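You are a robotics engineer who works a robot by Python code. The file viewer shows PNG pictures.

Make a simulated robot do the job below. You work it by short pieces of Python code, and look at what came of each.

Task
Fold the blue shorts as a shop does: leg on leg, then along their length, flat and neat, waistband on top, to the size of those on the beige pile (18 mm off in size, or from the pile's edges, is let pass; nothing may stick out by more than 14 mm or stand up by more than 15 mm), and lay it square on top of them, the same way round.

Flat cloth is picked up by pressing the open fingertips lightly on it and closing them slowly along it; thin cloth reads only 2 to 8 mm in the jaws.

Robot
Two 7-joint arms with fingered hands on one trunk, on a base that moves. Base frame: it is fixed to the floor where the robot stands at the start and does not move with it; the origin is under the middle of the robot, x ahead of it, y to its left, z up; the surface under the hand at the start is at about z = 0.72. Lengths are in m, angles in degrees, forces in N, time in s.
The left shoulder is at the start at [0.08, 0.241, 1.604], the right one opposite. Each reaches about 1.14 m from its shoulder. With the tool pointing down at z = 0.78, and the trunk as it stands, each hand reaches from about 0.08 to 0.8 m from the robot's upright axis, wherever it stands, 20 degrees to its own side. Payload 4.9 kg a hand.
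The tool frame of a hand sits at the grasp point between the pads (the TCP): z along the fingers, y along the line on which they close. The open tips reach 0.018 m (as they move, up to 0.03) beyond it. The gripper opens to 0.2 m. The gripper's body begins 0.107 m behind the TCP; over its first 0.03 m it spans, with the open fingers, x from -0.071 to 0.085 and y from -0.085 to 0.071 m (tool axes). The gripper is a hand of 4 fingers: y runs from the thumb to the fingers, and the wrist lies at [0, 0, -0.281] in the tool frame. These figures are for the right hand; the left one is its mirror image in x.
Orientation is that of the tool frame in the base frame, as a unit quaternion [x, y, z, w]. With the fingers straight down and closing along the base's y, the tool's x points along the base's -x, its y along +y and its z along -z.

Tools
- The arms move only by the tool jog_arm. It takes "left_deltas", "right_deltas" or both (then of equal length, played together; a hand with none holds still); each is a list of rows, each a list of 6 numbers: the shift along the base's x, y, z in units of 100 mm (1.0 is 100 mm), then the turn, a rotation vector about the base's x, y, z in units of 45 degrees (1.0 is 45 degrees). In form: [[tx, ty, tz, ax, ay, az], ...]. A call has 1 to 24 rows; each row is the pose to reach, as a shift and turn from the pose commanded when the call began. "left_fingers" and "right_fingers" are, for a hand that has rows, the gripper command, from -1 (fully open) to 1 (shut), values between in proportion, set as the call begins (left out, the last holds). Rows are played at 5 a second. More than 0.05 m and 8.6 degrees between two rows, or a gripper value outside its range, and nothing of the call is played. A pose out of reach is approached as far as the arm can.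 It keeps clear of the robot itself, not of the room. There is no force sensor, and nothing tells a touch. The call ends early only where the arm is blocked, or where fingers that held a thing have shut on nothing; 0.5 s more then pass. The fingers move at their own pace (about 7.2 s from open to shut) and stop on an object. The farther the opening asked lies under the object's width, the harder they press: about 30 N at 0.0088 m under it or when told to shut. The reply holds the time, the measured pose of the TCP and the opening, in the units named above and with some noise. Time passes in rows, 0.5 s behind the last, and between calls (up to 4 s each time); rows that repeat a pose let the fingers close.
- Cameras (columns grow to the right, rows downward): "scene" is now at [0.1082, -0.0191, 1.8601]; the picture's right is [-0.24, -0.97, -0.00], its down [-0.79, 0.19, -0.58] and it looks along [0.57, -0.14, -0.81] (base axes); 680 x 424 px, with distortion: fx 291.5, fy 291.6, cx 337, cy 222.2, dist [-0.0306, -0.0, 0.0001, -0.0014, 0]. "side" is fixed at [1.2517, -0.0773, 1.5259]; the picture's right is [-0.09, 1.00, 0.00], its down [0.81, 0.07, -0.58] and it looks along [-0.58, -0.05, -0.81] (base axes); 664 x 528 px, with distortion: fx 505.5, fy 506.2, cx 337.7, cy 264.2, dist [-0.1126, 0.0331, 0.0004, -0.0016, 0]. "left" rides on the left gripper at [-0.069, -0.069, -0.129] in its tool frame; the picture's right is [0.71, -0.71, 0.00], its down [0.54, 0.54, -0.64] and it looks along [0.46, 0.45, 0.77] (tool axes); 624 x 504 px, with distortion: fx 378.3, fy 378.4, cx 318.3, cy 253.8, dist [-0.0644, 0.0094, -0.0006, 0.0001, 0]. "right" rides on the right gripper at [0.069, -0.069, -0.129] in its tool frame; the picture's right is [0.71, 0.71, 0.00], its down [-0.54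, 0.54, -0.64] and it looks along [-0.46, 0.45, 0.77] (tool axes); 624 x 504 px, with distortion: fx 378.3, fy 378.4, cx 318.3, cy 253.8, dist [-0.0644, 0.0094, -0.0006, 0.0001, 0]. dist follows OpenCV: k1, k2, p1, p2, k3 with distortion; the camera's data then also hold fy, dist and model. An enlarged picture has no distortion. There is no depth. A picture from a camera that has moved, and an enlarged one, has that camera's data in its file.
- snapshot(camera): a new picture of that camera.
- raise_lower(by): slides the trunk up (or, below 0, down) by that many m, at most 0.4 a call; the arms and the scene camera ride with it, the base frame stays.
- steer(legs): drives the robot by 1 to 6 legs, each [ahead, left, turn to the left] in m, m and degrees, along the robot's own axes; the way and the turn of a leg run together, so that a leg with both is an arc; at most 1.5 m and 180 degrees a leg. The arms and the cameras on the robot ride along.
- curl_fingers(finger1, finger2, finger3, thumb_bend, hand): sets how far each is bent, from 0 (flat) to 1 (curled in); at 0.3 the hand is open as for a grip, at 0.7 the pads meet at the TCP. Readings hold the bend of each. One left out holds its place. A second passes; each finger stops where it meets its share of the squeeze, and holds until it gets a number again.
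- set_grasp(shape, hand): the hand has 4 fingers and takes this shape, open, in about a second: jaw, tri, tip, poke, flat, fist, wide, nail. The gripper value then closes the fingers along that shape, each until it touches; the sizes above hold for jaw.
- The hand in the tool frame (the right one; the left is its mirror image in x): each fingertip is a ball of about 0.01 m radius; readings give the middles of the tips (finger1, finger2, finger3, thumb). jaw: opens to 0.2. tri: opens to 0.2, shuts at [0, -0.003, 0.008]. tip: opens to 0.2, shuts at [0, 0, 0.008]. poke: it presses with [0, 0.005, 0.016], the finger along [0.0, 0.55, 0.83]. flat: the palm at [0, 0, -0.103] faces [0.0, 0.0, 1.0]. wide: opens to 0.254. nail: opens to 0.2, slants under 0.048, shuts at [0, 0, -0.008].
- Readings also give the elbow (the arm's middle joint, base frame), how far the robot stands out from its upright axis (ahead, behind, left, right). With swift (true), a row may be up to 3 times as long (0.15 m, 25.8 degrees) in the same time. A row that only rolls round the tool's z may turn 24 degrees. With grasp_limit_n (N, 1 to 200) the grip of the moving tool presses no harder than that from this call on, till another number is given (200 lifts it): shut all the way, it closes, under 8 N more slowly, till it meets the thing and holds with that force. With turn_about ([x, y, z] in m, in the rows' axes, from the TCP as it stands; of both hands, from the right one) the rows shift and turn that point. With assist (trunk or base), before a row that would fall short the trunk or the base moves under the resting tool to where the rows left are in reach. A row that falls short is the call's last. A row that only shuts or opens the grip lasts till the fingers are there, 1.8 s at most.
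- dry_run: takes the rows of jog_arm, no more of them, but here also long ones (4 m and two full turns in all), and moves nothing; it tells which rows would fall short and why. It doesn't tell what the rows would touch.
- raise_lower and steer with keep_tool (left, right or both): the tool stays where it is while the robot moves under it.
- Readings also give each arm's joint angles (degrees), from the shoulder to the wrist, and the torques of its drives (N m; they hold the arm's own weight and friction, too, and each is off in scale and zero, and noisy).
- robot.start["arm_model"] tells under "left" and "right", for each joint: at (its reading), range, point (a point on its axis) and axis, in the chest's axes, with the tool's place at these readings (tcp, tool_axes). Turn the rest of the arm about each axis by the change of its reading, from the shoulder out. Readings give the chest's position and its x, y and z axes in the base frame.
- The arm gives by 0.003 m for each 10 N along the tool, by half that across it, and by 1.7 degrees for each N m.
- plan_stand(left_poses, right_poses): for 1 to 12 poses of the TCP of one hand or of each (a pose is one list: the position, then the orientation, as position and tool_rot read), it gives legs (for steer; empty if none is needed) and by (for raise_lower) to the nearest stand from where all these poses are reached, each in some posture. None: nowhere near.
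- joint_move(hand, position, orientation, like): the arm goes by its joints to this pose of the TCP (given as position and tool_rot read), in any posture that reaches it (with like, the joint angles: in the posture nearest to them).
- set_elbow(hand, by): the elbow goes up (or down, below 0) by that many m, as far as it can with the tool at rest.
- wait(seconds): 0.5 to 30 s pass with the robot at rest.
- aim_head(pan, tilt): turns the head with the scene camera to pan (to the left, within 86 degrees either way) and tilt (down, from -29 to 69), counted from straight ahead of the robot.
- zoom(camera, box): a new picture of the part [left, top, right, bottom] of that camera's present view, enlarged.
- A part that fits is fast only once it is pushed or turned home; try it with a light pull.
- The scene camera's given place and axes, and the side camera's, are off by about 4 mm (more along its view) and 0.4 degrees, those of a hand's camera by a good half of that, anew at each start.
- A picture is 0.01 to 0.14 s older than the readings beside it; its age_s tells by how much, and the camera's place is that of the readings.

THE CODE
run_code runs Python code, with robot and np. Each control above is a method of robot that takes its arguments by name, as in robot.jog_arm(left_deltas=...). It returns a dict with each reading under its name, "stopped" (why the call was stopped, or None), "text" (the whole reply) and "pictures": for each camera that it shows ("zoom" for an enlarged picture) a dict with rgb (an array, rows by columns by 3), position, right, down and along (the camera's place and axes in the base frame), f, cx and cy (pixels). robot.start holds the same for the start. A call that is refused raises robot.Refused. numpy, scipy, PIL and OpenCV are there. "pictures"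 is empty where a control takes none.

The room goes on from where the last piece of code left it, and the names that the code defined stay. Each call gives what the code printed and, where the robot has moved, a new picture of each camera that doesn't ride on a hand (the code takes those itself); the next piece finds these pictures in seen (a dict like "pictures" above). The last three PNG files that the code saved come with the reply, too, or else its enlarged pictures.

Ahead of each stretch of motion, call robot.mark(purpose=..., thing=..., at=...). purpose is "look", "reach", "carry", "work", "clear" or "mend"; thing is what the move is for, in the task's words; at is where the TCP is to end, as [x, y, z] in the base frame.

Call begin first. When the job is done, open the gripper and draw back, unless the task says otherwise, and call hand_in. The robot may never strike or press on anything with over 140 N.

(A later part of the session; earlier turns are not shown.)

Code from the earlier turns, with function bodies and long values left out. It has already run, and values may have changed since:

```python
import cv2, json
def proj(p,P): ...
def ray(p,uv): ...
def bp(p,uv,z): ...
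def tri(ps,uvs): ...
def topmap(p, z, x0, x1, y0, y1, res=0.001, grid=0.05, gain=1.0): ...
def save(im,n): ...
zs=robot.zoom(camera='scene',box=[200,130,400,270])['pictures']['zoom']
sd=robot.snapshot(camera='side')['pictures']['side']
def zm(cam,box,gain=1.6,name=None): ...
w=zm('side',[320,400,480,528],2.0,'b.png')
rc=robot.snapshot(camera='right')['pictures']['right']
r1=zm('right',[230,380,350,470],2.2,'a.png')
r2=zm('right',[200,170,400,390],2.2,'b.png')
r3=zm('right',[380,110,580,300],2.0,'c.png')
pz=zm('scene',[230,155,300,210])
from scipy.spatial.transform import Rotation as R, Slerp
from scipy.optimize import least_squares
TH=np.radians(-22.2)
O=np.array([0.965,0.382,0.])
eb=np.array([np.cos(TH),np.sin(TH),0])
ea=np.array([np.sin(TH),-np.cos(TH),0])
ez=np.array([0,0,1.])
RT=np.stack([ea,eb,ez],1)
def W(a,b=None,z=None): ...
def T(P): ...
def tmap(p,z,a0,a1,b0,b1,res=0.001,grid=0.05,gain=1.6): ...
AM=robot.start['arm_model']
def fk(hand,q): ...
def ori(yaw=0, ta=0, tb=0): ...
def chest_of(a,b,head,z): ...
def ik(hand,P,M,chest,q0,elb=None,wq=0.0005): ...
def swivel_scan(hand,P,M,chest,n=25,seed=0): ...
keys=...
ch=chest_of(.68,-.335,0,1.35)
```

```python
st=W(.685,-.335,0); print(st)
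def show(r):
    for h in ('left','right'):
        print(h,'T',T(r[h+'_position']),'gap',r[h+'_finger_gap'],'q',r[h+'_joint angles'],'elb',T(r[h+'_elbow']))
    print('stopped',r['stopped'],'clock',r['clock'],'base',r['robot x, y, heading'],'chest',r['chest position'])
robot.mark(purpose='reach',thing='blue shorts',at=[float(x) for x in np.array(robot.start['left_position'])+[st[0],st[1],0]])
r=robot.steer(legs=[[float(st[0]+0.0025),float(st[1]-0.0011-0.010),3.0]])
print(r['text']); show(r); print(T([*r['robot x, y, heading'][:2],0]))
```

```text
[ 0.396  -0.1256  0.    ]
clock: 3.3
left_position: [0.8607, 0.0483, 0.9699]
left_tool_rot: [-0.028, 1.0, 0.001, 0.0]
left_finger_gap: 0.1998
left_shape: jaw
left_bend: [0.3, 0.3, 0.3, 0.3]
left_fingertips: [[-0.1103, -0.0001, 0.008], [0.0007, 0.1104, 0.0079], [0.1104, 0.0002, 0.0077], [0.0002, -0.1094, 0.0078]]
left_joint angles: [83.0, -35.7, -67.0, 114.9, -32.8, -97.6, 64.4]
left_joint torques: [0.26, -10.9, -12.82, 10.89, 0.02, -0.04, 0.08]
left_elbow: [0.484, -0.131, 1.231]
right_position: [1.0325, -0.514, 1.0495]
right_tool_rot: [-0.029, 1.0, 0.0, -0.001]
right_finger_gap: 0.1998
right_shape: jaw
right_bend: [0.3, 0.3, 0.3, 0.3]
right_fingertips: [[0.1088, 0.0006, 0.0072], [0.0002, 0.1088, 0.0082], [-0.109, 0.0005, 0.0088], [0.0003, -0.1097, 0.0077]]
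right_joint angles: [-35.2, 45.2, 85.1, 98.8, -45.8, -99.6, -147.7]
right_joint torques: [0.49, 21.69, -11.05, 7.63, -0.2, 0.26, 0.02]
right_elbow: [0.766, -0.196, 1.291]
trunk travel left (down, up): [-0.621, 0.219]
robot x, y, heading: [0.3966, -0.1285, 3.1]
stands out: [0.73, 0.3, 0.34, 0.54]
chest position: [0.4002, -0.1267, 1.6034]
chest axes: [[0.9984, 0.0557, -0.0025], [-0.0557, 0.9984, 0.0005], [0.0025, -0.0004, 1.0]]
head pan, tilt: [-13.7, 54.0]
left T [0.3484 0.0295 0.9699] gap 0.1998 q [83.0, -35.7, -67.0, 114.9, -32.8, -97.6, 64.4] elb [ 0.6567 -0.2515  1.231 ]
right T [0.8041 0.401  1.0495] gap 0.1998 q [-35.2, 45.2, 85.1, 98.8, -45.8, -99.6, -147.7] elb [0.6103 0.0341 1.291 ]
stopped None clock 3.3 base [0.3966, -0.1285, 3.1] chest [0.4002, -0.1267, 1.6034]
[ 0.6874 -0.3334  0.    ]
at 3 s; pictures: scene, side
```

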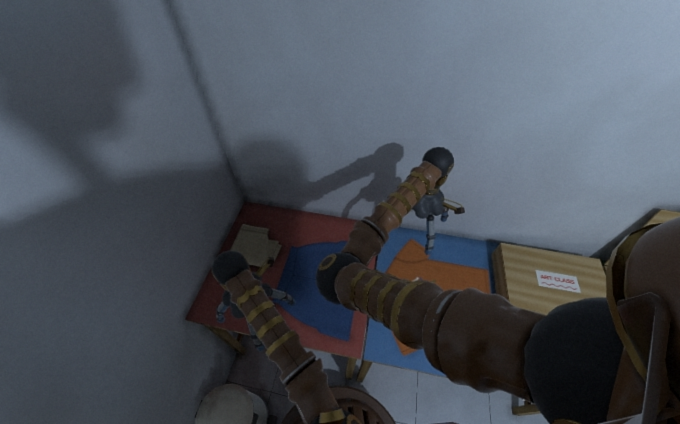

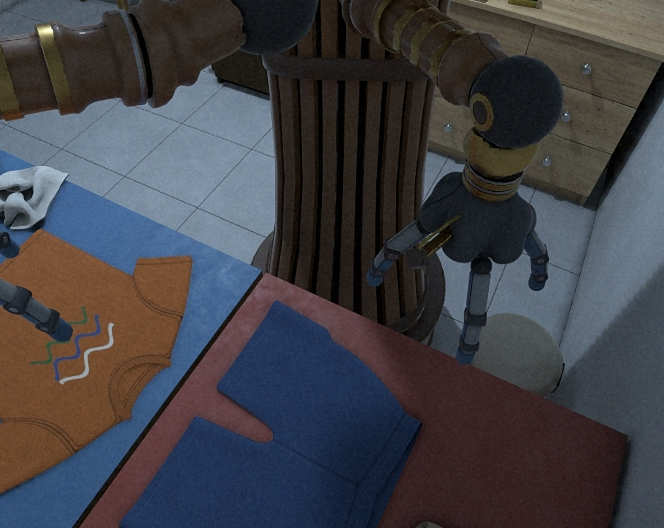

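```python
robot.mark(purpose='reach',thing='blue shorts',at=[float(x) for x in W(.33,.16,.73)])
r=robot.curl_fingers(hand='left',finger1=1.0,finger2=0.6,finger3=0.1,thumb_bend=0.6)
print(r['left_bend'],r['left_fingertips'],r['left_finger_gap'],r['stopped']); print(r['text'][-200:])
zm('side',[350,150,590,380],2.0,'a.png')
save(robot.snapshot(camera='left')['pictures']['left']['rgb'],'b.png')
```

```text
[0.71, 0.6, 0.1, 0.6] [[-0.016, 0.0006, 0.0005], [0.0006, 0.0346, 0.0076], [0.1385, -0.0001, -0.0091], [-0.0001, -0.0355, 0.0078]] 0.0242 None
1]
stands out: [0.74, 0.3, 0.34, 0.54]
chest position: [0.402, -0.1272, 1.6034]
chest axes: [[0.9984, 0.0557, -0.0034], [-0.0557, 0.9984, 0.0009], [0.0034, -0.0007, 1.0]]
head pan, tilt: [-13.7, 54.0]
at 5 s; pictures: scene, side, a.png, b.png
```

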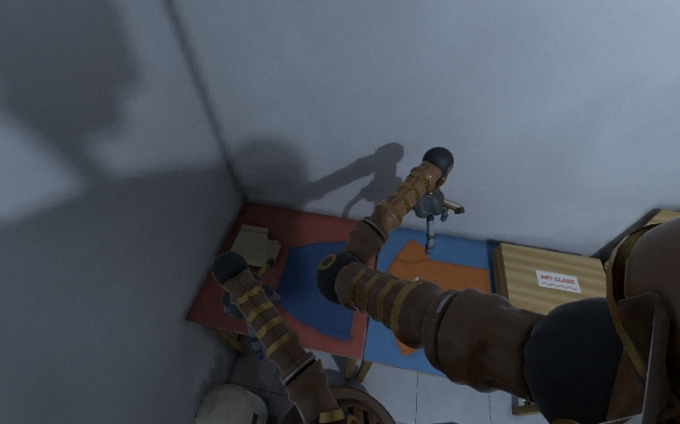

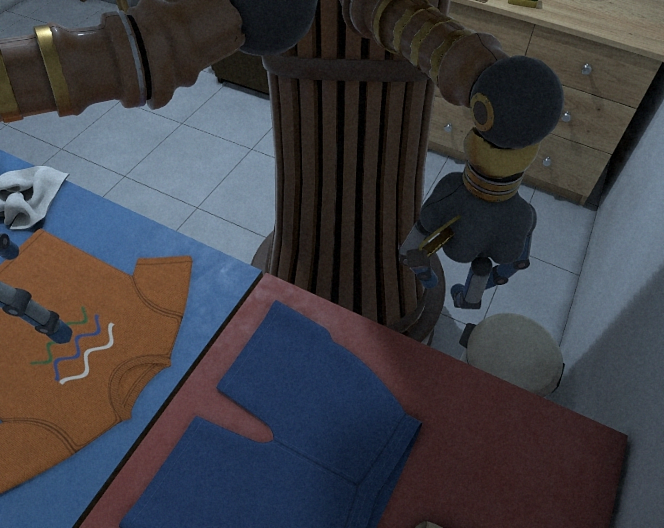

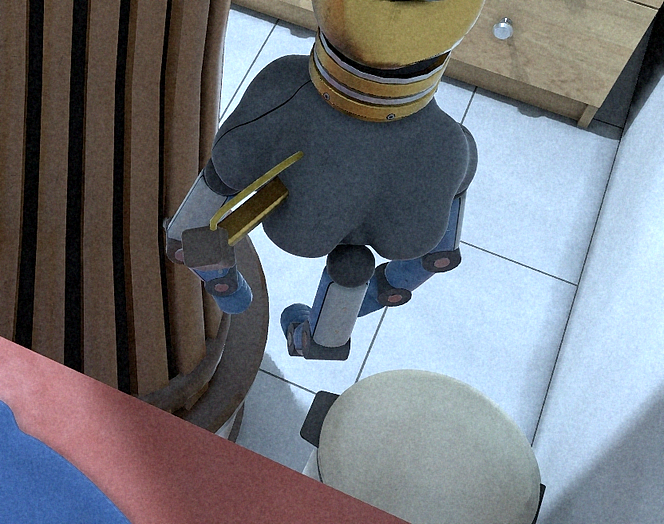

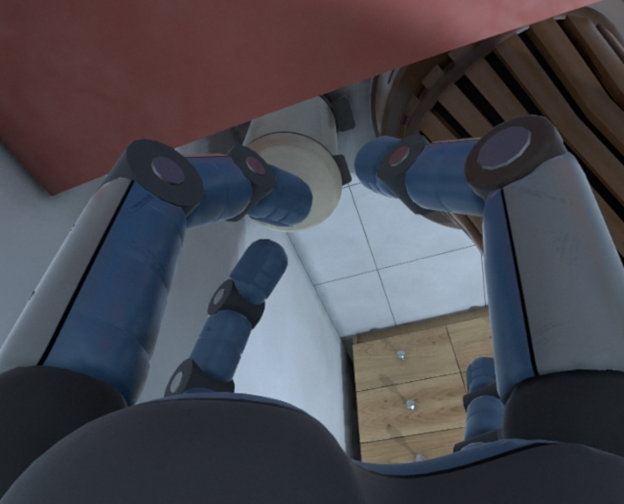

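```python
s=robot.snapshot(camera='left'); print(s.keys()); print(s['text'])
save(s['pictures']['left']['rgb'],'b.png')
zm('side',[380,200,560,350],2.0,'a.png');
```

```text
dict_keys(['stopped', 'text', 'taken', 'pictures'])
taken
at 5 s; pictures: b.png, a.png
```

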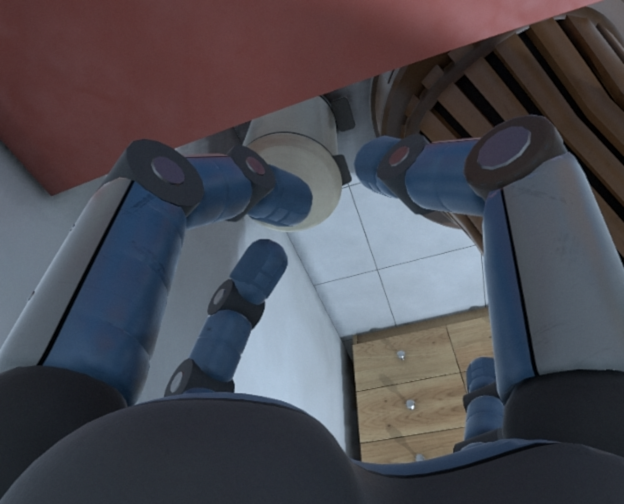

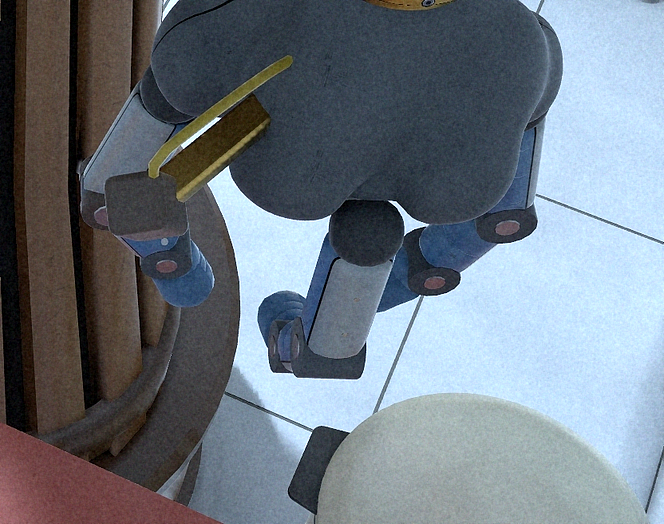

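```python
def chest_now(r,dz=0):
    return np.array(r['chest position'])+[0,0,dz], np.array(r['chest axes']).T
def swivel(hand,pts):
    S,E,Wr=pts[1],pts[3],pts[5]; n=(Wr-S)/np.linalg.norm(Wr-S)
    d=np.array([0,0,-1.]); d-=n*(d@n); d/=np.linalg.norm(d); l=np.cross(n,d)
    e=E-S; ang=np.degrees(np.arctan2(e@l,e@d))
    return ang if hand=='left' else -ang   # + = outward
def iks(hand,P,M,chest,q0,sw):
    c,Rc=chest; Pl=Rc.T@(P-c); Ml=Rc.T@M; rg=np.array(AM[hand]['range'])
    def f(q):
        p,m,pts=fk(hand,q)
        return np.concatenate([(p-Pl)*100,R.from_matrix(m@Ml.T).as_rotvec()*30,[(swivel(hand,pts)-sw)*0.01]])
    s=least_squares(f,np.clip(q0,rg[:,0]+2.1,rg[:,1]-2.1),bounds=(rg[:,0]+2,rg[:,1]-2),max_nfev=100)
    p,m,pts=fk(hand,s.x)
    return s.x,np.linalg.norm(p-Pl),pts@Rc.T+c,swivel(hand,pts)
keys={'L1':('left',W(.33,.16,.74),ori(-30)),'L2':('left',W(.33,.37,.745),ori(30,-10)),'L3':('left',W(.512,.285,.74),ori(90+15)),'L4':('left',W(.07,.52,.96),ori(15,30)),'L5':('left',W(.07,.28,.76),ori(15,40)),
'R1':('right',W(.625,.075,.74),ori(30)),'R2':('right',W(.625,.455,.745),ori(-30,-10)),'R3':('right',W(.512,.457,.74),ori(90+15,-5)),
'R4':('right',W(.24,.52,.96),ori(15,30,5)),'R5':('right',W(.24,.28,.76),ori(15,40,5))}
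for zc in (1.38,1.32):
    ch=chest_now(r,zc-1.6034); print('trunk',zc)
    q={'left':np.array([48,48,-101,100,47,-89,34.]),'right':np.array([60,30,-100,110,30,-89,90.])}
    for k,(hd,P,M) in keys.items():
        q[hd],e,pts,sw=iks(hd,P,M,ch,q[hd],45)
        print(k,np.round(q[hd]),round(e,4),'elbow',np.round(T(pts[3]),2),'wrist',np.round(T(pts[5]),2),round(sw))
```

```text
trunk 1.38
L1 [ 44.  36. -88.  95.  36. -95.  -8.] 0.0 elbow [ 0.2  -0.23  1.02] wrist [0.33 0.16 1.02] 45
L2 [-18.  60.   4.  11.  -5. -81.  22.] 0.0025 elbow [0.38 0.04 1.19] wrist [0.33 0.41 1.02] 45
L3 [  4.  42. -68.  71.  38. -90. 137.] 0.0 elbow [ 0.31 -0.08  1.06] wrist [0.51 0.28 1.02] 45
L4 [ 13.  67. -49.  33.  52. -61.  -1.] 0.0 elbow [ 0.2  -0.01  1.23] wrist [0.07 0.38 1.2 ] 45
L5 [ 60.  36. -79.  79.  44. -48.   2.] 0.0 elbow [ 0.17 -0.3   1.03] wrist [0.07 0.1  0.97] 45
R1 [  75.   37. -126.  122.   29.  -97.   56.] 0.0 elbow [1.04 0.03 1.01] wrist [0.62 0.08 1.02] 45
R2 [ 33.  46. -61.  58.  46. -93.  71.] 0.0 elbow [0.87 0.18 1.08] wrist [0.62 0.5  1.02] 45
R3 [ 18.  49. -57.  49.  43. -86. -58.] 0.0 elbow [0.79 0.19 1.1 ] wrist [0.51 0.48 1.02] 45
R4 [ -6.  63. -50.  44.  19. -76.  50.] 0.0 elbow [0.62 0.17 1.2 ] wrist [0.26 0.38 1.2 ] 45
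R5 [ -8.  40. -67.  64.  -3. -80.  79.] 0.0 elbow [0.67 0.07 1.05] wrist [0.26 0.1  0.97] 45
trunk 1.32
L1 [  44.   38.  -85.  101.   39. -101.   -6.] 0.0 elbow [ 0.19 -0.23  0.97] wrist [0.33 0.16 1.02] 45
L2 [ -4.  58. -51.  35.  43. -92.  35.] 0.0 elbow [0.32 0.01 1.11] wrist [0.33 0.42 1.02] 45
L3 [  6.  44. -68.  78.  40. -96. 140.] 0.0 elbow [ 0.3  -0.07  1.01] wrist [0.51 0.28 1.02] 45
L4 [ 15.  69. -49.  40.  51. -67.   3.] 0.0 elbow [ 0.18 -0.02  1.18] wrist [0.07 0.38 1.2 ] 45
L5 [ 61.  39. -78.  86.  44. -55.   6.] 0.0 elbow [ 0.15 -0.31  0.98] wrist [0.07 0.1  0.97] 45
R1 [  73.   38. -121.  128.   33. -104.   59.] 0.0 elbow [1.03 0.04 0.95] wrist [0.62 0.08 1.02] 45
R2 [  35.   48.  -62.   66.   48. -100.   75.] 0.0 elbow [0.89 0.19 1.03] wrist [0.62 0.5  1.02] 45
R3 [ 22.  50. -58.  58.  45. -93. -55.] 0.0 elbow [0.81 0.2  1.05] wrist [0.51 0.48 1.02] 45
R4 [ -5.  66. -50.  49.  20. -82.  49.] 0.0 elbow [0.63 0.19 1.16] wrist [0.26 0.38 1.2 ] 45
R5 [ -5.  42. -68.  73.  -2. -87.  76.] 0.0 elbow [0.68 0.09 1.  ] wrist [0.26 0.1  0.97] 45
at 5 s; pictures: none, as the robot has not moved
```

```python
ch=chest_now(r)
PL0=W(.335,.16,1.09); PR0=W(.625,.075,1.09)
qL,e,pts,sw=iks('left',PL0,ori(-25),ch,np.array([44,38,-85,101,39,-101,-6.]),45); print(qL,e,sw)
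qR,e,pts,sw=iks('right',PR0,ori(25),ch,np.array([73,38,-121,128,33,-104,59.]),40); print(qR,e,sw)
for hd,q1 in (('left',qL),('right',qR)):
    q0=np.array(r[hd+'_joint angles'])
    for s in np.linspace(0,1,9):
        p,m,pts=fk(hd,q0+(q1-q0)*s)
        print(hd,round(s,2),'tcp',np.round(T(ch[1]@p+ch[0]),2),'elb',np.round(T(ch[1]@pts[3]+ch[0]),2),'z',np.round(RT.T@ch[1]@m[:,2],2))
```

```text
[  41.2507   41.048   -80.7518  106.218    43.026  -108.1794    2.4018] 1.4503001453681227e-13 44.99999999379506
[  68.4695   37.5642 -112.3157  134.5179   37.7855 -113.       66.1522] 7.09137727402587e-06 43.406695564753036
left 0.0 tcp [0.35 0.03 0.97] elb [ 0.66 -0.25  1.23] z [-0.  0. -1.]
left 0.12 tcp [0.33 0.05 0.97] elb [ 0.6  -0.29  1.2 ] z [-0.02  0.06 -1.  ]
left 0.25 tcp [0.32 0.07 0.97] elb [ 0.54 -0.31  1.17] z [-0.03  0.11 -0.99]
left 0.38 tcp [0.32 0.09 0.98] elb [ 0.47 -0.32  1.16] z [-0.01  0.14 -0.99]
left 0.5 tcp [0.31 0.11 0.99] elb [ 0.4  -0.32  1.16] z [ 0.01  0.15 -0.99]
left 0.62 tcp [0.32 0.12 1.01] elb [ 0.33 -0.31  1.17] z [ 0.02  0.14 -0.99]
left 0.75 tcp [0.32 0.14 1.03] elb [ 0.27 -0.29  1.19] z [ 0.03  0.11 -0.99]
left 0.88 tcp [0.33 0.15 1.06] elb [ 0.22 -0.25  1.23] z [ 0.03  0.06 -1.  ]
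left 1.0 tcp [0.34 0.16 1.09] elb [ 0.18 -0.21  1.27] z [-0.  0. -1.]
right 0.0 tcp [0.8  0.4  1.05] elb [0.61 0.03 1.29] z [-0.  0. -1.]
right 0.12 tcp [0.82 0.52 1.22] elb [0.65 0.09 1.3 ] z [ 0.02  0.35 -0.94]
right 0.25 tcp [0.8  0.58 1.37] elb [0.7  0.13 1.3 ] z [ 0.03  0.6  -0.8 ]
right 0.38 tcp [0.74 0.58 1.46] elb [0.75 0.15 1.3 ] z [-0.02  0.75 -0.66]
right 0.5 tcp [0.66 0.55 1.48] elb [0.81 0.16 1.29] z [-0.1   0.79 -0.61]
right 0.62 tcp [0.59 0.49 1.42] elb [0.87 0.16 1.28] z [-0.17  0.73 -0.67]
right 0.75 tcp [0.56 0.39 1.31] elb [0.92 0.14 1.27] z [-0.19  0.57 -0.8 ]
right 0.88 tcp [0.57 0.25 1.18] elb [0.97 0.1  1.25] z [-0.13  0.32 -0.94]
right 1.0 tcp [0.63 0.07 1.09] elb [1.02 0.06 1.24] z [-0.  0. -1.]
at 5 s; pictures: none, as the robot has not moved
```

```python
PL0=W(.335,.16,1.05); PR0=W(.625,.075,1.05)
qL,e,pts,sw=iks('left',PL0,ori(-25),ch,np.array([44,38,-85,101,39,-101,-6.]),52); print(qL,e,sw)
qR,e,pts,sw=iks('right',PR0,ori(25),ch,np.array([73,38,-121,128,33,-104,59.]),60); print(qR,e,sw)
q0=np.array(r['right_joint angles']); print('sw now',swivel('right',fk('right',q0)[2]))
PRm=W(.72,.24,1.0)
for swm in (-20,0,15):
  qM,e,pts,sw=iks('right',PRm,ori(70),ch,np.array([10,10,0,110,0,-110,-30.]),swm); print('mid',qM,e,sw)
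  for qa,qb in ((q0,qM),(qM,qR)):
    for s in np.linspace(0,1,5)[1:]:
        p,m,pts=fk('right',qa+(qb-qa)*s)
        print(round(s,2),'tcp',np.round(T(ch[1]@p+ch[0]),2),'elb',np.round(T(ch[1]@pts[3]+ch[0]),2),'z',np.round(RT.T@ch[1]@m[:,2],2))
```

```text
[  43.061    44.5858  -88.6108  103.1013   45.5031 -100.2552    4.8595] 2.5438405243138006e-16 52.0
[  61.9769   49.8637 -118.4251  130.8646   42.8205  -98.4284   76.1682] 3.3306690738754696e-16 59.99999999999997
sw now -51.89936717667359
mid [  95.8261  -16.1608  -78.8765  114.7517  -16.9853 -110.7012  -68.1578] 9.246413327617913e-14 -19.99999999818769
0.25 tcp [1.02 0.47 1.17] elb [0.78 0.07 1.23] z [ 0.36  0.19 -0.91]
0.5 tcp [1.08 0.4  1.12] elb [ 0.88 -0.01  1.18] z [ 0.51  0.13 -0.85]
0.75 tcp [0.97 0.28 1.  ] elb [ 0.86 -0.12  1.16] z [ 0.38  0.01 -0.92]
1.0 tcp [0.72 0.24 1.  ] elb [ 0.74 -0.16  1.17] z [-0.  0. -1.]
0.25 tcp [0.66 0.27 1.04] elb [ 0.85 -0.12  1.16] z [-0.05  0.19 -0.98]
0.5 tcp [0.6  0.24 1.07] elb [ 0.94 -0.05  1.17] z [-0.14  0.22 -0.96]
0.75 tcp [0.58 0.16 1.06] elb [1.01 0.04 1.22] z [-0.15  0.13 -0.98]
1.0 tcp [0.63 0.07 1.05] elb [1.04 0.13 1.3 ] z [-0.  0. -1.]
mid [  80.4387   -5.2484  -71.7603  114.7587   -5.4266 -113.      -55.4802] 0.00010693852979318934 -6.216271768799014
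0.25 tcp [0.97 0.49 1.18] elb [0.75 0.08 1.24] z [ 0.27  0.25 -0.93]
0.5 tcp [1.01 0.46 1.16] elb [0.86 0.03 1.2 ] z [ 0.4   0.27 -0.88]
0.75 tcp [0.92 0.36 1.05] elb [ 0.89 -0.07  1.16] z [ 0.3   0.15 -0.94]
1.0 tcp [0.72 0.24 1.  ] elb [ 0.82 -0.14  1.16] z [-0.  0. -1.]
0.25 tcp [0.65 0.27 1.05] elb [ 0.9  -0.08  1.16] z [-0.07  0.17 -0.98]
0.5 tcp [0.59 0.24 1.08] elb [ 0.96 -0.01  1.19] z [-0.14  0.2  -0.97]
0.75 tcp [0.58 0.16 1.07] elb [1.01 0.06 1.24] z [-0.13  0.12 -0.98]
1.0 tcp [0.63 0.07 1.05] elb [1.04 0.13 1.3 ] z [-0.  0. -1.]
mid [ -82.6937  -12.0949   78.7296  114.7429   12.7874 -111.8412  -35.5641] 1.2164417350911638e-14 14.999999998887308
0.25 tcp [0.77 0.35 1.01] elb [ 0.66 -0.05  1.22] z [-0.    0.03 -1.  ]
0.5 tcp [0.74 0.31 0.99] elb [ 0.74 -0.1   1.18] z [-0.01  0.05 -1.  ]
0.75 tcp [0.73 0.28 0.99] elb [ 0.84 -0.12  1.16] z [-0.02  0.04 -1.  ]
1.0 tcp [0.72 0.24 1.  ] elb [ 0.94 -0.09  1.16] z [-0.  0. -1.]
0.25 tcp [0.46 0.13 1.08] elb [ 0.82 -0.12  1.16] z [-0.4  -0.09 -0.91]
0.5 tcp [0.32 0.12 1.26] elb [ 0.75 -0.02  1.19] z [-0.62 -0.01 -0.79]
0.75 tcp [0.36 0.12 1.25] elb [0.83 0.11 1.24] z [-0.5   0.09 -0.86]
1.0 tcp [0.63 0.07 1.05] elb [1.04 0.13 1.3 ] z [-0.  0. -1.]
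at 5 s; pictures: none, as the robot has not moved
```

```python
from scipy.optimize import minimize
Pa=np.array(r['right_position']); rg=np.array(AM['right']['range'])
def dev(qM,verbose=False):
    c=0
    for qa,qb in ((q0,qM),(qM,qR)):
        for s in np.linspace(0,1,7)[1:]:
            p,m,pts=fk('right',qa+(qb-qa)*s); P=ch[1]@p+ch[0]
            d=PR0-Pa; t=np.clip((P-Pa)@d/(d@d),0,1); e=np.linalg.norm(P-Pa-t*d)
            c+=e**2+0.02*(1+m[2,2])
            if verbose: print(np.round(T(P),2),round(e,3),np.round(RT.T@ch[1]@m[:,2],2),np.round(T(ch[1]@pts[3]+ch[0]),2))
    return c
best=None
for s0 in ([10,15,-10,105,0,-110,-30],[-40,12,45,110,0,-110,-40],[40,15,-40,110,0,-110,0]):
    s=minimize(dev,s0,method='L-BFGS-B',bounds=[(a+4,b-4) for a,b in rg],options=dict(maxiter=150,gtol=1e-9))
    print(s.x,s.fun)
    if best is None or s.fun<best.fun: best=s
qM=best.x; dev(qM,True)
```

```text
[  68.4767    9.4266  -40.0134   74.9177   72.133  -111.      -30.0188] 0.13966008324254853
[  68.4759    9.4274  -40.012    74.9163   72.1329 -111.      -40.0008] 0.13966003635178525
[  68.4763    9.4272  -40.0126   74.9166   72.1329 -111.        0.0375] 0.13966027337619702
[0.84 0.5  1.1 ] 0.12 [-0.1   0.21 -0.97] [0.69 0.08 1.27]
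[0.85 0.54 1.12] 0.162 [-0.21  0.27 -0.94] [0.78 0.1  1.25]
[0.85 0.52 1.08] 0.129 [-0.36  0.19 -0.92] [0.85 0.08 1.22]
[0.82 0.45 1.03] 0.052 [-0.53  0.   -0.85] [0.9  0.04 1.2 ]
[0.77 0.34 0.98] 0.067 [-0.73 -0.2  -0.66] [ 0.92 -0.01  1.18]
[0.71 0.24 0.98] 0.071 [-0.88 -0.34 -0.33] [ 0.92 -0.06  1.17]
[0.68 0.26 1.01] 0.06 [-0.7  -0.42 -0.57] [ 0.94 -0.03  1.18]
[0.64 0.26 1.03] 0.075 [-0.49 -0.41 -0.77] [0.96 0.01 1.2 ]
[0.62 0.24 1.05] 0.089 [-0.3  -0.32 -0.9 ] [0.98 0.04 1.22]
[0.6  0.2  1.06] 0.084 [-0.15 -0.2  -0.97] [1.   0.07 1.24]
[0.6  0.14 1.05] 0.055 [-0.05 -0.08 -1.  ] [1.02 0.1  1.27]
[0.63 0.07 1.05] 0.0 [-0.  0. -1.] [1.04 0.13 1.3 ]
at 5 s; pictures: none, as the robot has not moved
```

```python
def dev2(qs,verbose=False):
    qs=[q0]+list(np.reshape(qs,(-1,7)))+[qR]; c=0
    for qa,qb in zip(qs[:-1],qs[1:]):
        for s in np.linspace(0,1,5)[1:]:
            p,m,pts=fk('right',qa+(qb-qa)*s); P=ch[1]@p+ch[0]
            d=PR0-Pa; t=np.clip((P-Pa)@d/(d@d),0,1); e=np.linalg.norm(P-Pa-t*d)
            c+=e**2+0.15*(1+m[2,2])+20*max(0,T(P)[1]-0.43)**2
            if verbose: print(np.round(T(P),2),round(e,3),np.round(RT.T@ch[1]@m[:,2],2),np.round(T(ch[1]@pts[3]+ch[0]),2))
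    return c
s=minimize(dev2,[10,10,-10,105,0,-110,-30],method='L-BFGS-B',bounds=[(a+4,b-4) for a,b in rg],options=dict(maxiter=120,gtol=1e-9))
print(s.x,s.fun); dev2(s.x,True); qM=s.x
def rows_for(r,hand,poses):
    P0=CMD[hand][0]; M0=CMD[hand][1]
    return [[float(v) for v in np.concatenate([(P-P0)/0.1,R.from_matrix(M@M0.T).as_rotvec()/np.radians(45)])] for P,M in poses]
CMD={h:(np.array(r[h+'_position']),R.from_quat(r[h+'_tool_rot']).as_matrix()) for h in ('left','right')}
d=robot.dry_run(right_deltas=rows_for(r,'right',[(PR0,ori(25))])); print(d['text'])
```

```text
[  23.3415  -14.2392  -31.4271  111.3151    1.1243 -111.      -30.0166] 0.19140439833084327
[0.88 0.46 1.11] 0.114 [ 0.18  0.2  -0.96] [0.72 0.04 1.23]
[0.85 0.43 1.08] 0.064 [ 0.23  0.22 -0.95] [ 0.8  -0.02  1.18]
[0.77 0.28 0.97] 0.079 [ 0.16  0.06 -0.98] [ 0.85 -0.11  1.16]
[0.63 0.04 0.91] 0.139 [-0.01 -0.25 -0.97] [ 0.85 -0.24  1.16]
[0.5  0.15 1.04] 0.147 [-0.23 -0.01 -0.97] [ 0.84 -0.12  1.16]
[0.45 0.17 1.12] 0.207 [-0.32  0.1  -0.94] [ 0.87 -0.01  1.18]
[0.49 0.13 1.11] 0.159 [-0.24  0.09 -0.97] [0.94 0.08 1.23]
[0.63 0.07 1.05] 0.0 [-0.  0. -1.] [1.04 0.13 1.3 ]
every row is in reach
right fingertips at the last pose, as now bent (base frame): [[0.791, -0.115, 1.043], [0.906, -0.219, 1.043], [0.802, -0.333, 1.043], [0.687, -0.229, 1.043]]
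at 5 s; pictures: scene, side
```

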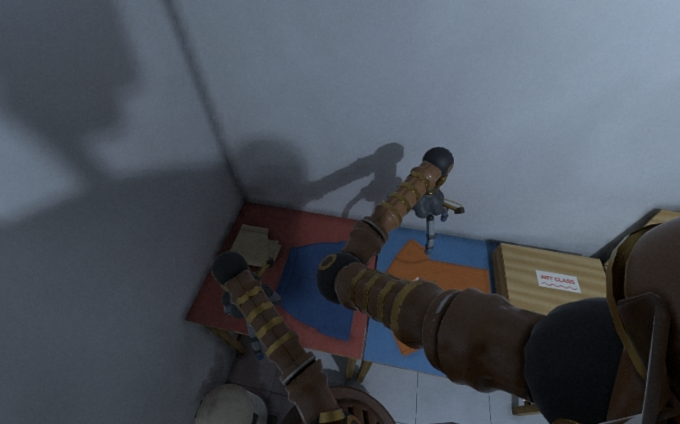

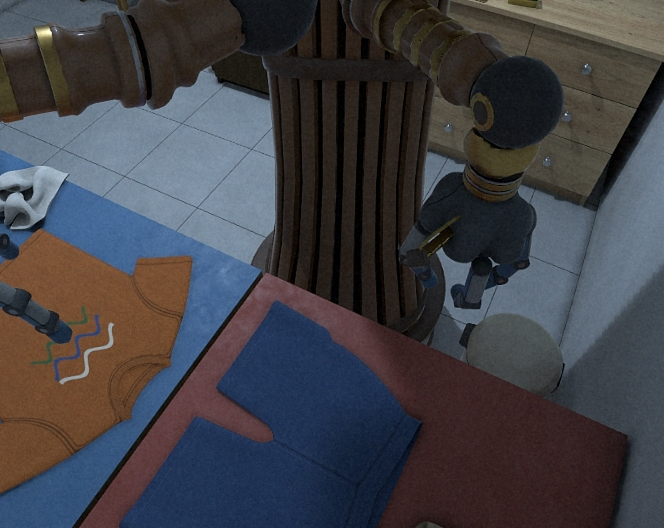

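```python
s=minimize(dev2,[-40,12,45,108,0,-110,-80, 50,12,-50,115,0,-110,10],method='L-BFGS-B',bounds=[(a+4,b-4) for a,b in rg]*2,options=dict(maxiter=100,gtol=1e-9))
qs=s.x.reshape(2,7); qs[0,6]=-80; qs[1,6]=10
print(qs,s.fun); dev2(qs.ravel(),True)
for q in qs:
    p,m,_=fk('right',q); M=RT.T@ch[1]@m; print('yaw',np.degrees(np.arctan2(-M[0,1],M[1,1])))
```

```text
[[ -24.6805   14.2102   47.8633  100.4938  -10.5199 -111.      -80.    ]
 [ 103.       10.7311 -100.8755  115.7346   16.5453 -111.       10.    ]] 0.015362364568376965
[0.81 0.42 1.06] 0.018 [ 0.01  0.06 -1.  ] [0.65 0.02 1.26]
[0.81 0.41 1.05] 0.013 [ 0.01  0.08 -1.  ] [0.7  0.01 1.22]
[0.8  0.39 1.03] 0.019 [ 0.    0.05 -1.  ] [ 0.74 -0.02  1.2 ]
[0.78 0.35 1.  ] 0.051 [-0.01 -0.02 -1.  ] [ 0.78 -0.05  1.18]
[0.79 0.39 1.05] 0.011 [ 0.    0.11 -0.99] [ 0.83 -0.02  1.18]
[0.79 0.39 1.06] 0.014 [ 0.01  0.15 -0.99] [ 0.88 -0.03  1.17]
[0.77 0.33 1.04] 0.013 [-0.01  0.1  -0.99] [ 0.92 -0.06  1.17]
[0.73 0.25 1.01] 0.041 [-0.09 -0.01 -1.  ] [ 0.93 -0.1   1.16]
[0.69 0.22 1.02] 0.032 [-0.08  0.03 -1.  ] [ 0.99 -0.07  1.18]
[0.65 0.18 1.03] 0.035 [-0.07  0.04 -1.  ] [ 1.03 -0.01  1.21]
[0.63 0.13 1.04] 0.026 [-0.05  0.03 -1.  ] [1.04 0.06 1.25]
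[0.63 0.07 1.05] 0.0 [-0.  0. -1.] [1.04 0.13 1.3 ]
yaw 79.50085835741893
yaw 19.89154362720826
at 5 s; pictures: none, as the robot has not moved
```

```python
def fl(v): return [float(x) for x in v]
def quat(M): return fl(R.from_matrix(M).as_quat())
robot.mark(purpose='reach',thing='blue shorts',at=fl(W(.335,.16,.73)))
r=robot.joint_move(hand='left',position=fl(PL0),orientation=quat(ori(-25)),like=fl(qL)); show(r)
robot.mark(purpose='reach',thing='blue shorts',at=fl(W(.625,.075,.73)))
for q in list(qs)+[qR]:
    p,m,_=fk('right',q)
    r=robot.joint_move(hand='right',position=fl(ch[1]@p+ch[0]),orientation=quat(ch[1]@m),like=fl(q)); show(r)
    if r['stopped'] or np.abs(np.array(r['right_joint angles'])-q).max()>25: break
```

```text
left T [0.335  0.1602 1.0496] gap 0.0638 q [43.6, 47.3, -91.5, 104.3, 47.7, -98.4, 7.5] elb [ 0.1424 -0.2087  1.299 ]
right T [0.8027 0.4024 1.049 ] gap 0.1998 q [-35.3, 45.2, 85.1, 99.0, -45.8, -99.7, -147.8] elb [0.6103 0.0341 1.291 ]
stopped None clock 12.0 base [0.3969, -0.1286, 3.1] chest [0.4036, -0.1252, 1.603]
left T [0.3353 0.1604 1.0496] gap 0.0638 q [43.5, 47.3, -91.4, 104.1, 47.7, -98.4, 7.4] elb [ 0.1424 -0.2087  1.299 ]
right T [0.777  0.3488 0.9982] gap 0.1998 q [-22.7, 13.1, 45.1, 101.5, -9.1, -111.7, -79.1] elb [ 0.7914 -0.0496  1.174 ]
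stopped None clock 15.2 base [0.3969, -0.1286, 3.1] chest [0.4028, -0.1257, 1.6031]
left T [0.3359 0.1607 1.0496] gap 0.0638 q [43.5, 47.3, -91.4, 104.0, 47.7, -98.3, 7.4] elb [ 0.1424 -0.2087  1.299 ]
right T [0.7301 0.2487 1.0089] gap 0.1998 q [86.6, 41.1, -108.0, 116.6, 42.0, -94.4, 39.5] elb [1.0985 0.013  1.258 ]
stopped None clock 22.9 base [0.3969, -0.1286, 3.1] chest [0.4023, -0.1269, 1.6035]
at 23 s; pictures: scene, side
```

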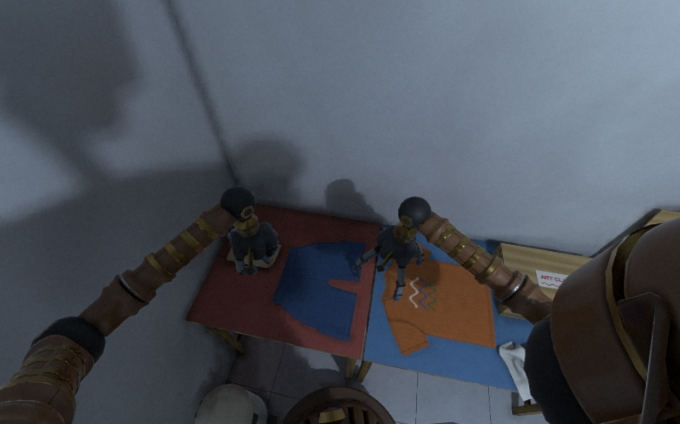

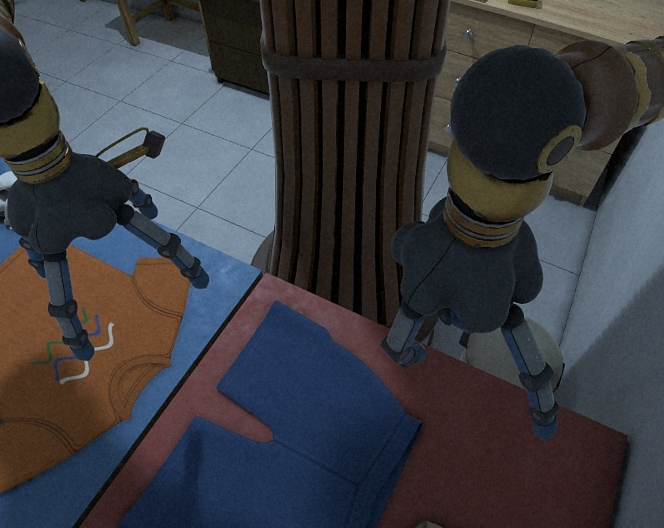

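```python
print(r['left_bend'],r['left_fingertips'])
s1=zm('scene',[180,195,400,370])
lc=robot.snapshot(camera='left')['pictures']['left']; rc2=robot.snapshot(camera='right')['pictures']['right']
save(np.hstack([lc['rgb'],rc2['rgb']]),'c.png')
save(tmap(s1,0.72,-0.05,0.75,-0.05,0.65,res=0.0008,gain=2),'a.png')
zm('side',[340,240,560,450],2.0,'b.png');
```

```text
[1.0, 0.6, 0.1, 0.6] [[0.0257, 0.0006, -0.0563], [0.0006, 0.0346, 0.0076], [0.1385, -0.0001, -0.0091], [-0.0001, -0.0355, 0.0078]]
at 23 s; pictures: c.png, a.png, b.png
```

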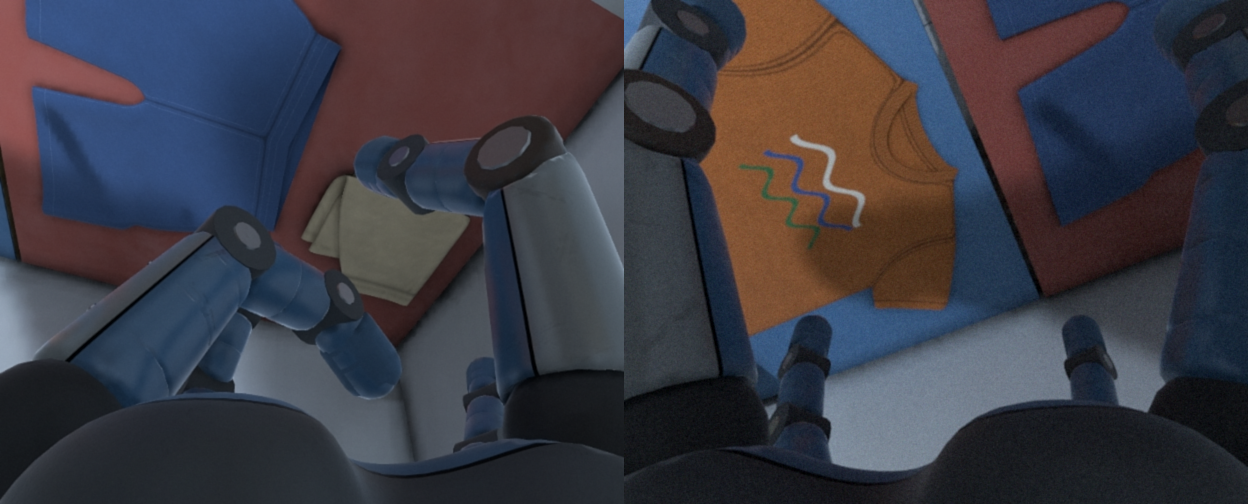

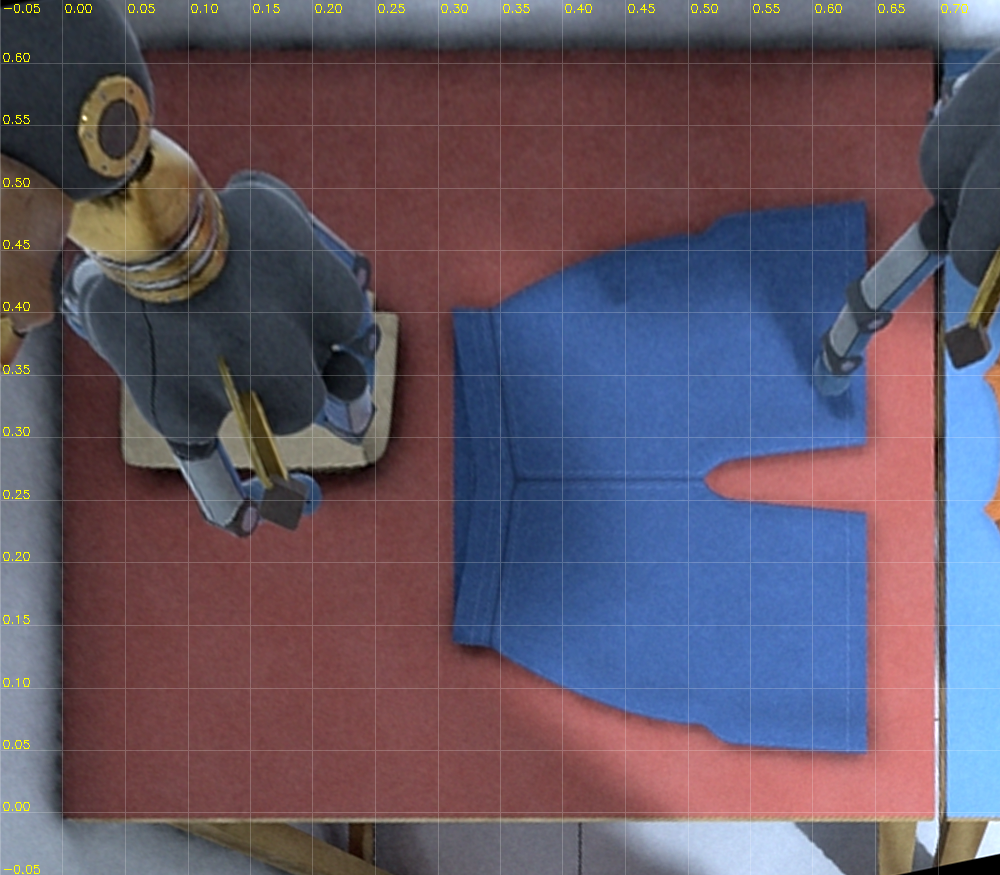

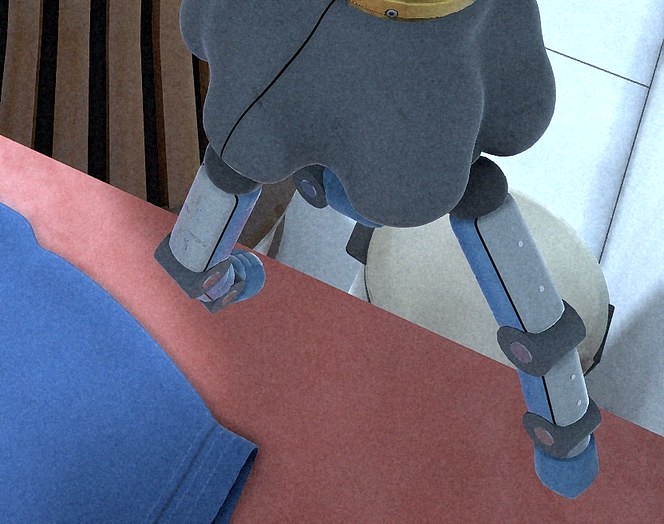

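```python
def sync(r):
    for h in ('left','right'): CMD[h]=(np.array(r[h+'_position']),R.from_quat(r[h+'_tool_rot']).as_matrix())
def interp(A,B,n,ease=True):
    s=np.linspace(0,1,n+1)[1:]
    if ease: s=0.5*s+0.5*(3*s**2-2*s**3)
    sl=Slerp([0,1],R.from_matrix([A[1],B[1]]))
    return [(A[0]+(B[0]-A[0])*t,sl(min(t,1)).as_matrix()) for t in s]
def jog(left=None,right=None,dry=False,**kw):
    args={}
    if left is not None: args['left_deltas']=rows_for(None,'left',left)
    if right is not None: args['right_deltas']=rows_for(None,'right',right)
    if dry: return robot.dry_run(**args)
    rr=robot.jog_arm(**args,**kw)
    if rr['stopped']: print('STOPPED',rr['stopped']); sync(rr)
    else:
        if left is not None: CMD['left']=left[-1]
        if right is not None: CMD['right']=right[-1]
    return rr
robot.mark(purpose='reach',thing='blue shorts',at=fl(W(.618,.08,.74)))
r=robot.curl_fingers(hand='right',finger1=1.0,finger2=0.61,finger3=0.1,thumb_bend=0.61)
sync(r)
r=jog(right=interp(CMD['right'],(W(.618,.08,1.04),ori(25)),6)); show(r); print(r['right_bend'],r['right_fingertips'])
if not r['stopped']:
    r=robot.raise_lower(by=-0.25); show(r); sync(r); print(r['left_bend'],r['right_bend'],r['left_joint torques'],r['right_joint torques'])
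lc=robot.snapshot(camera='left')['pictures']['left']; rc2=robot.snapshot(camera='right')['pictures']['right']
save(np.hstack([lc['rgb'],rc2['rgb']]),'c.png')
```

```text
left T [0.3354 0.1604 1.0499] gap 0.0638 q [43.5, 47.3, -91.4, 104.1, 47.7, -98.4, 7.4] elb [ 0.1424 -0.2087  1.299 ]
right T [0.6176 0.0799 1.0395] gap 0.0614 q [67.6, 41.1, -117.7, 129.5, 36.9, -103.8, 68.5] elb [1.0296 0.0735 1.254 ]
stopped None clock 26.6 base [0.3969, -0.1285, 3.1] chest [0.4023, -0.1261, 1.603]
[0.99, 0.61, 0.12, 0.61] [[-0.0266, -0.0002, -0.0561], [-0.0006, 0.0321, 0.0083], [-0.1358, 0.0006, -0.0077], [-0.0005, -0.0332, 0.0073]]
left T [0.3354 0.1598 0.8007] gap 0.0638 q [43.5, 47.3, -91.2, 104.1, 47.7, -98.5, 7.3] elb [ 0.1424 -0.2087  1.049 ]
right T [0.6181 0.0802 0.7903] gap 0.0629 q [67.6, 41.2, -117.5, 129.5, 37.0, -103.9, 68.4] elb [1.0296 0.0735 1.004 ]
stopped None clock 30.1 base [0.3969, -0.1286, 3.1] chest [0.4013, -0.1261, 1.3529]
[1.0, 0.6, 0.1, 0.6] [1.0, 0.61, 0.12, 0.61] [0.06, 20.66, 15.82, 8.64, -0.07, -0.04, -0.03] [1.04, 10.77, 9.6, 8.26, -0.1, 0.04, 0.0]
at 30 s; pictures: scene, side, c.png
```

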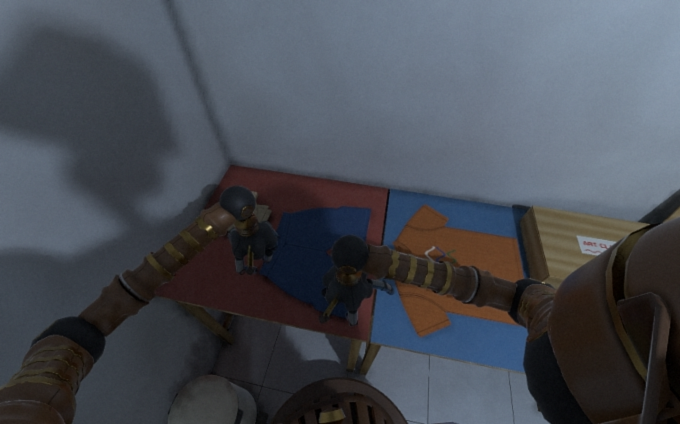

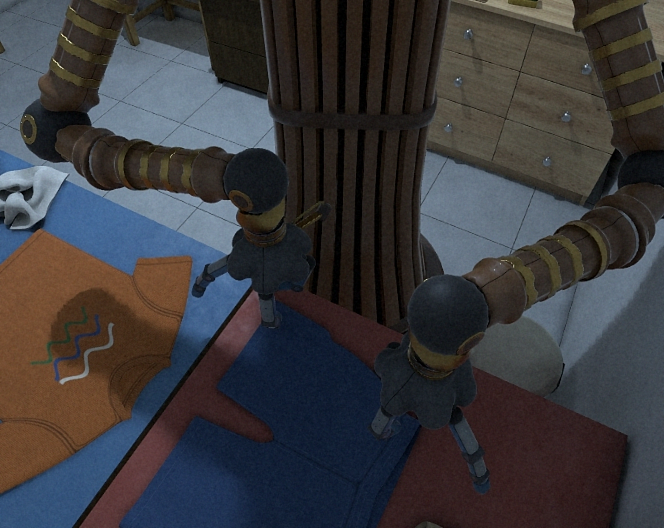

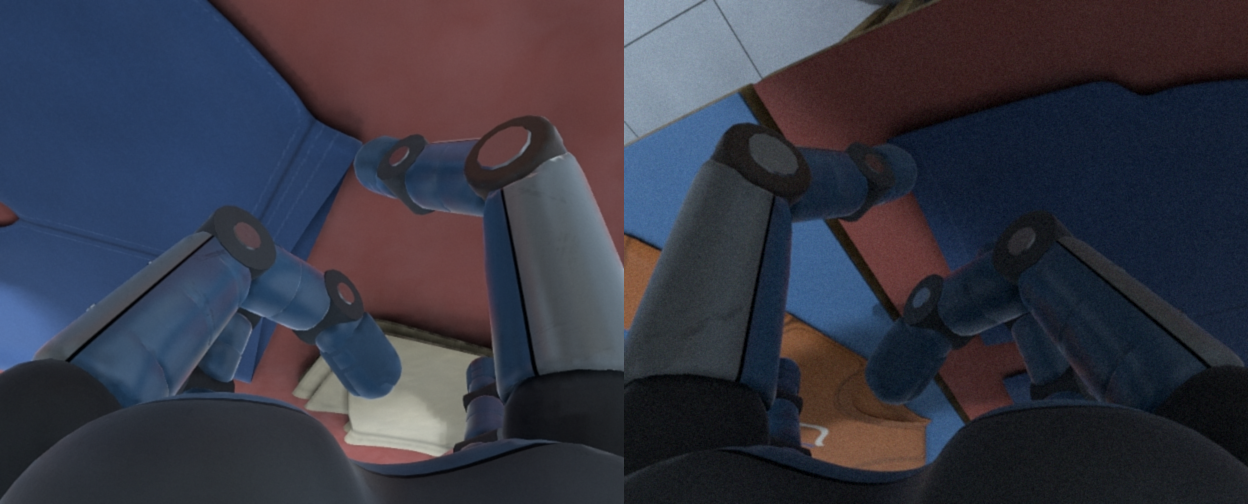

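```python
def tips(r,h):
    M=R.from_quat(r[h+'_tool_rot']).as_matrix(); return np.array(r[h+'_position'])+np.array(r[h+'_fingertips'])@M.T
print('tbl FR',tri([rc2,r2],[(131,85),(437,55)]))
print('notch',tri([rc2,r2],[(517,93),(427,288)]))
print('hem out',tri([rc2,r2],[(262,139),(391,153)]))
print('crotch',tri([lc,r2],[(19,217),(196,346)]))
print('tips L',T(tips(r,'left')),proj(lc,tips(r,'left')))
print('tips R',T(tips(r,'right')),proj(rc2,tips(r,'right')))
save(tmap(lc,0.724,0.25,0.55,0.03,0.30,res=0.0004,grid=0.02,gain=2),'a.png')
save(tmap(rc2,0.723,0.45,0.75,-0.03,0.24,res=0.0004,grid=0.02,gain=3),'b.png')
```

```text
tbl FR (array([ 0.7064, -0.2598,  0.7182]), [array([-2.7, -5.1]), array([-4. ,  1.5])])
notch (array([ 0.8387, -0.1192,  0.7326]), [array([-0.3, -0.8]), array([-0.4,  0.4])])
hem out (array([ 0.7722, -0.2294,  0.7284]), [array([-0.5, -1.1]), array([-0.8,  0.5])])
crotch (array([ 1.0219, -0.1949,  0.7239]), [array([-0.2,  1.5]), array([ 0.8, -1. ])])
tips L [[0.3124 0.1711 0.857 ]
 [0.3495 0.1914 0.7931]
 [0.2098 0.2182 0.8101]
 [0.3205 0.1276 0.7929]] [[369.4895 374.3945]
 [268.7712 265.8847]
 [485.0292 376.7277]
 [380.2183 172.6594]]
tips R [[0.6413 0.0909 0.8493]
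 [0.6053 0.1096 0.782 ]
 [0.7415 0.137  0.7974]
 [0.6323 0.0502 0.783 ]] [[265.0749 384.4534]
 [363.1577 264.8506]
 [154.3403 376.2163]
 [258.3669 181.0587]]
at 30 s; pictures: a.png, b.png
```

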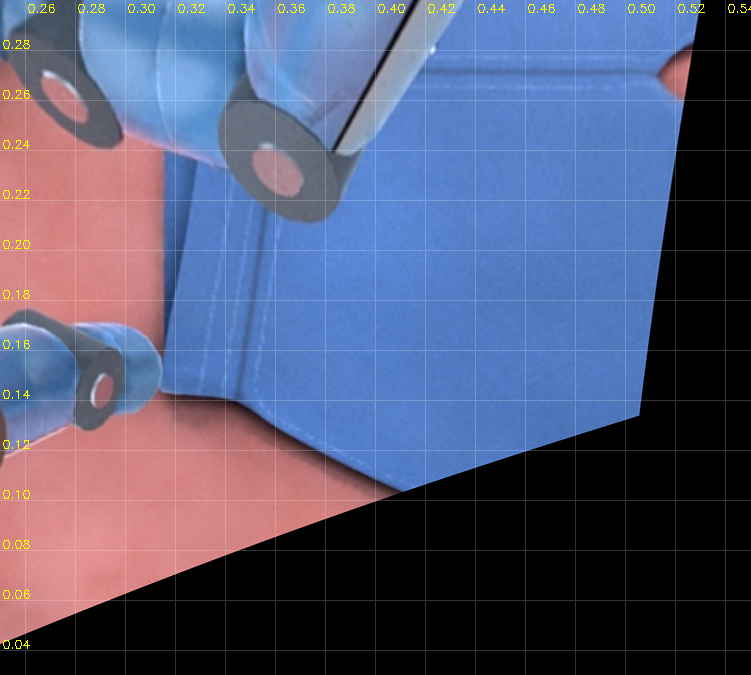

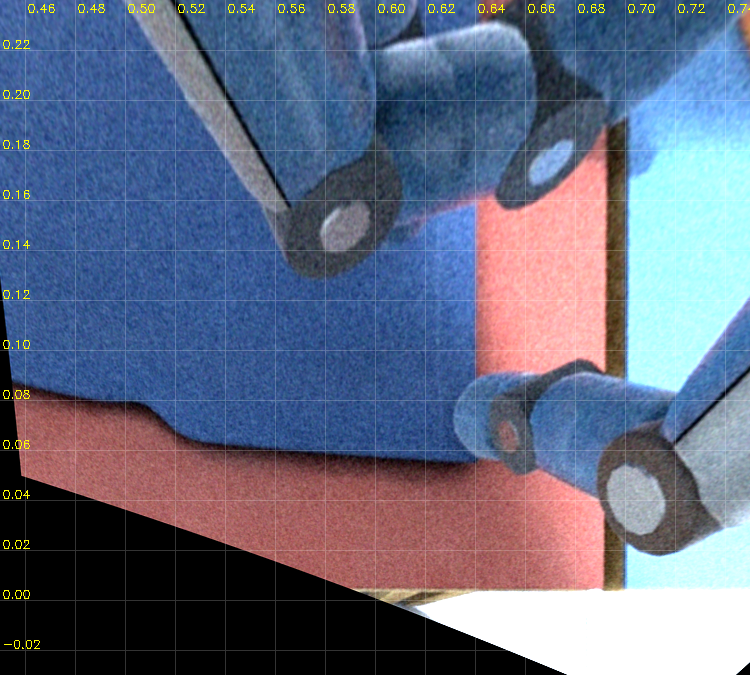

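```python
LOG=[]
def rep(r):
    LOG.append(r)
    for h in ('left','right'):
        print(h,'T',T(r[h+'_position']),'dz %.4f'%(r[h+'_position'][2]-CMD[h][0][2]),'tq',r[h+'_joint torques'],'bend',r[h+'_bend'],'f2/th',r[h+'_fingertips'][1],r[h+'_fingertips'][3])
    if r['stopped']: print('stopped',r['stopped'])
def hands(name='c.png',gl=1.6,gr=2.4):
    global lc,rc2
    lc=robot.snapshot(camera='left')['pictures']['left']; rc2=robot.snapshot(camera='right')['pictures']['right']
    save(np.hstack([np.clip(lc['rgb']*gl,0,255),np.clip(rc2['rgb']*gr,0,255)]).astype(np.uint8),name)
lcA,rcA=lc,rc2
GL=np.array([.340,.173]); GR=np.array([.613,.083]); ML=ori(-20); MR=ori(25)
robot.mark(purpose='reach',thing='blue shorts',at=fl(W(*GL,.74)))
r=jog(left=interp(CMD['left'],(W(*GL,.746),ML),5),right=interp(CMD['right'],(W(*GR,.746),MR),5)); rep(r)
hands()
```

```text
left T [0.3404 0.1734 0.7452] dz -0.0008 tq [0.28, 20.73, 15.1, 9.53, -0.05, -0.04, 0.05] bend [1.0, 0.6, 0.1, 0.6] f2/th [0.0006, 0.0346, 0.0076] [-0.0001, -0.0355, 0.0078]
right T [0.6134 0.083  0.7456] dz -0.0004 tq [0.35, 9.79, 8.98, 9.49, -0.09, 0.13, -0.11] bend [1.0, 0.61, 0.12, 0.61] f2/th [-0.0006, 0.0321, 0.0083] [-0.0005, -0.0332, 0.0073]
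at 32 s; pictures: scene, side, c.png
```

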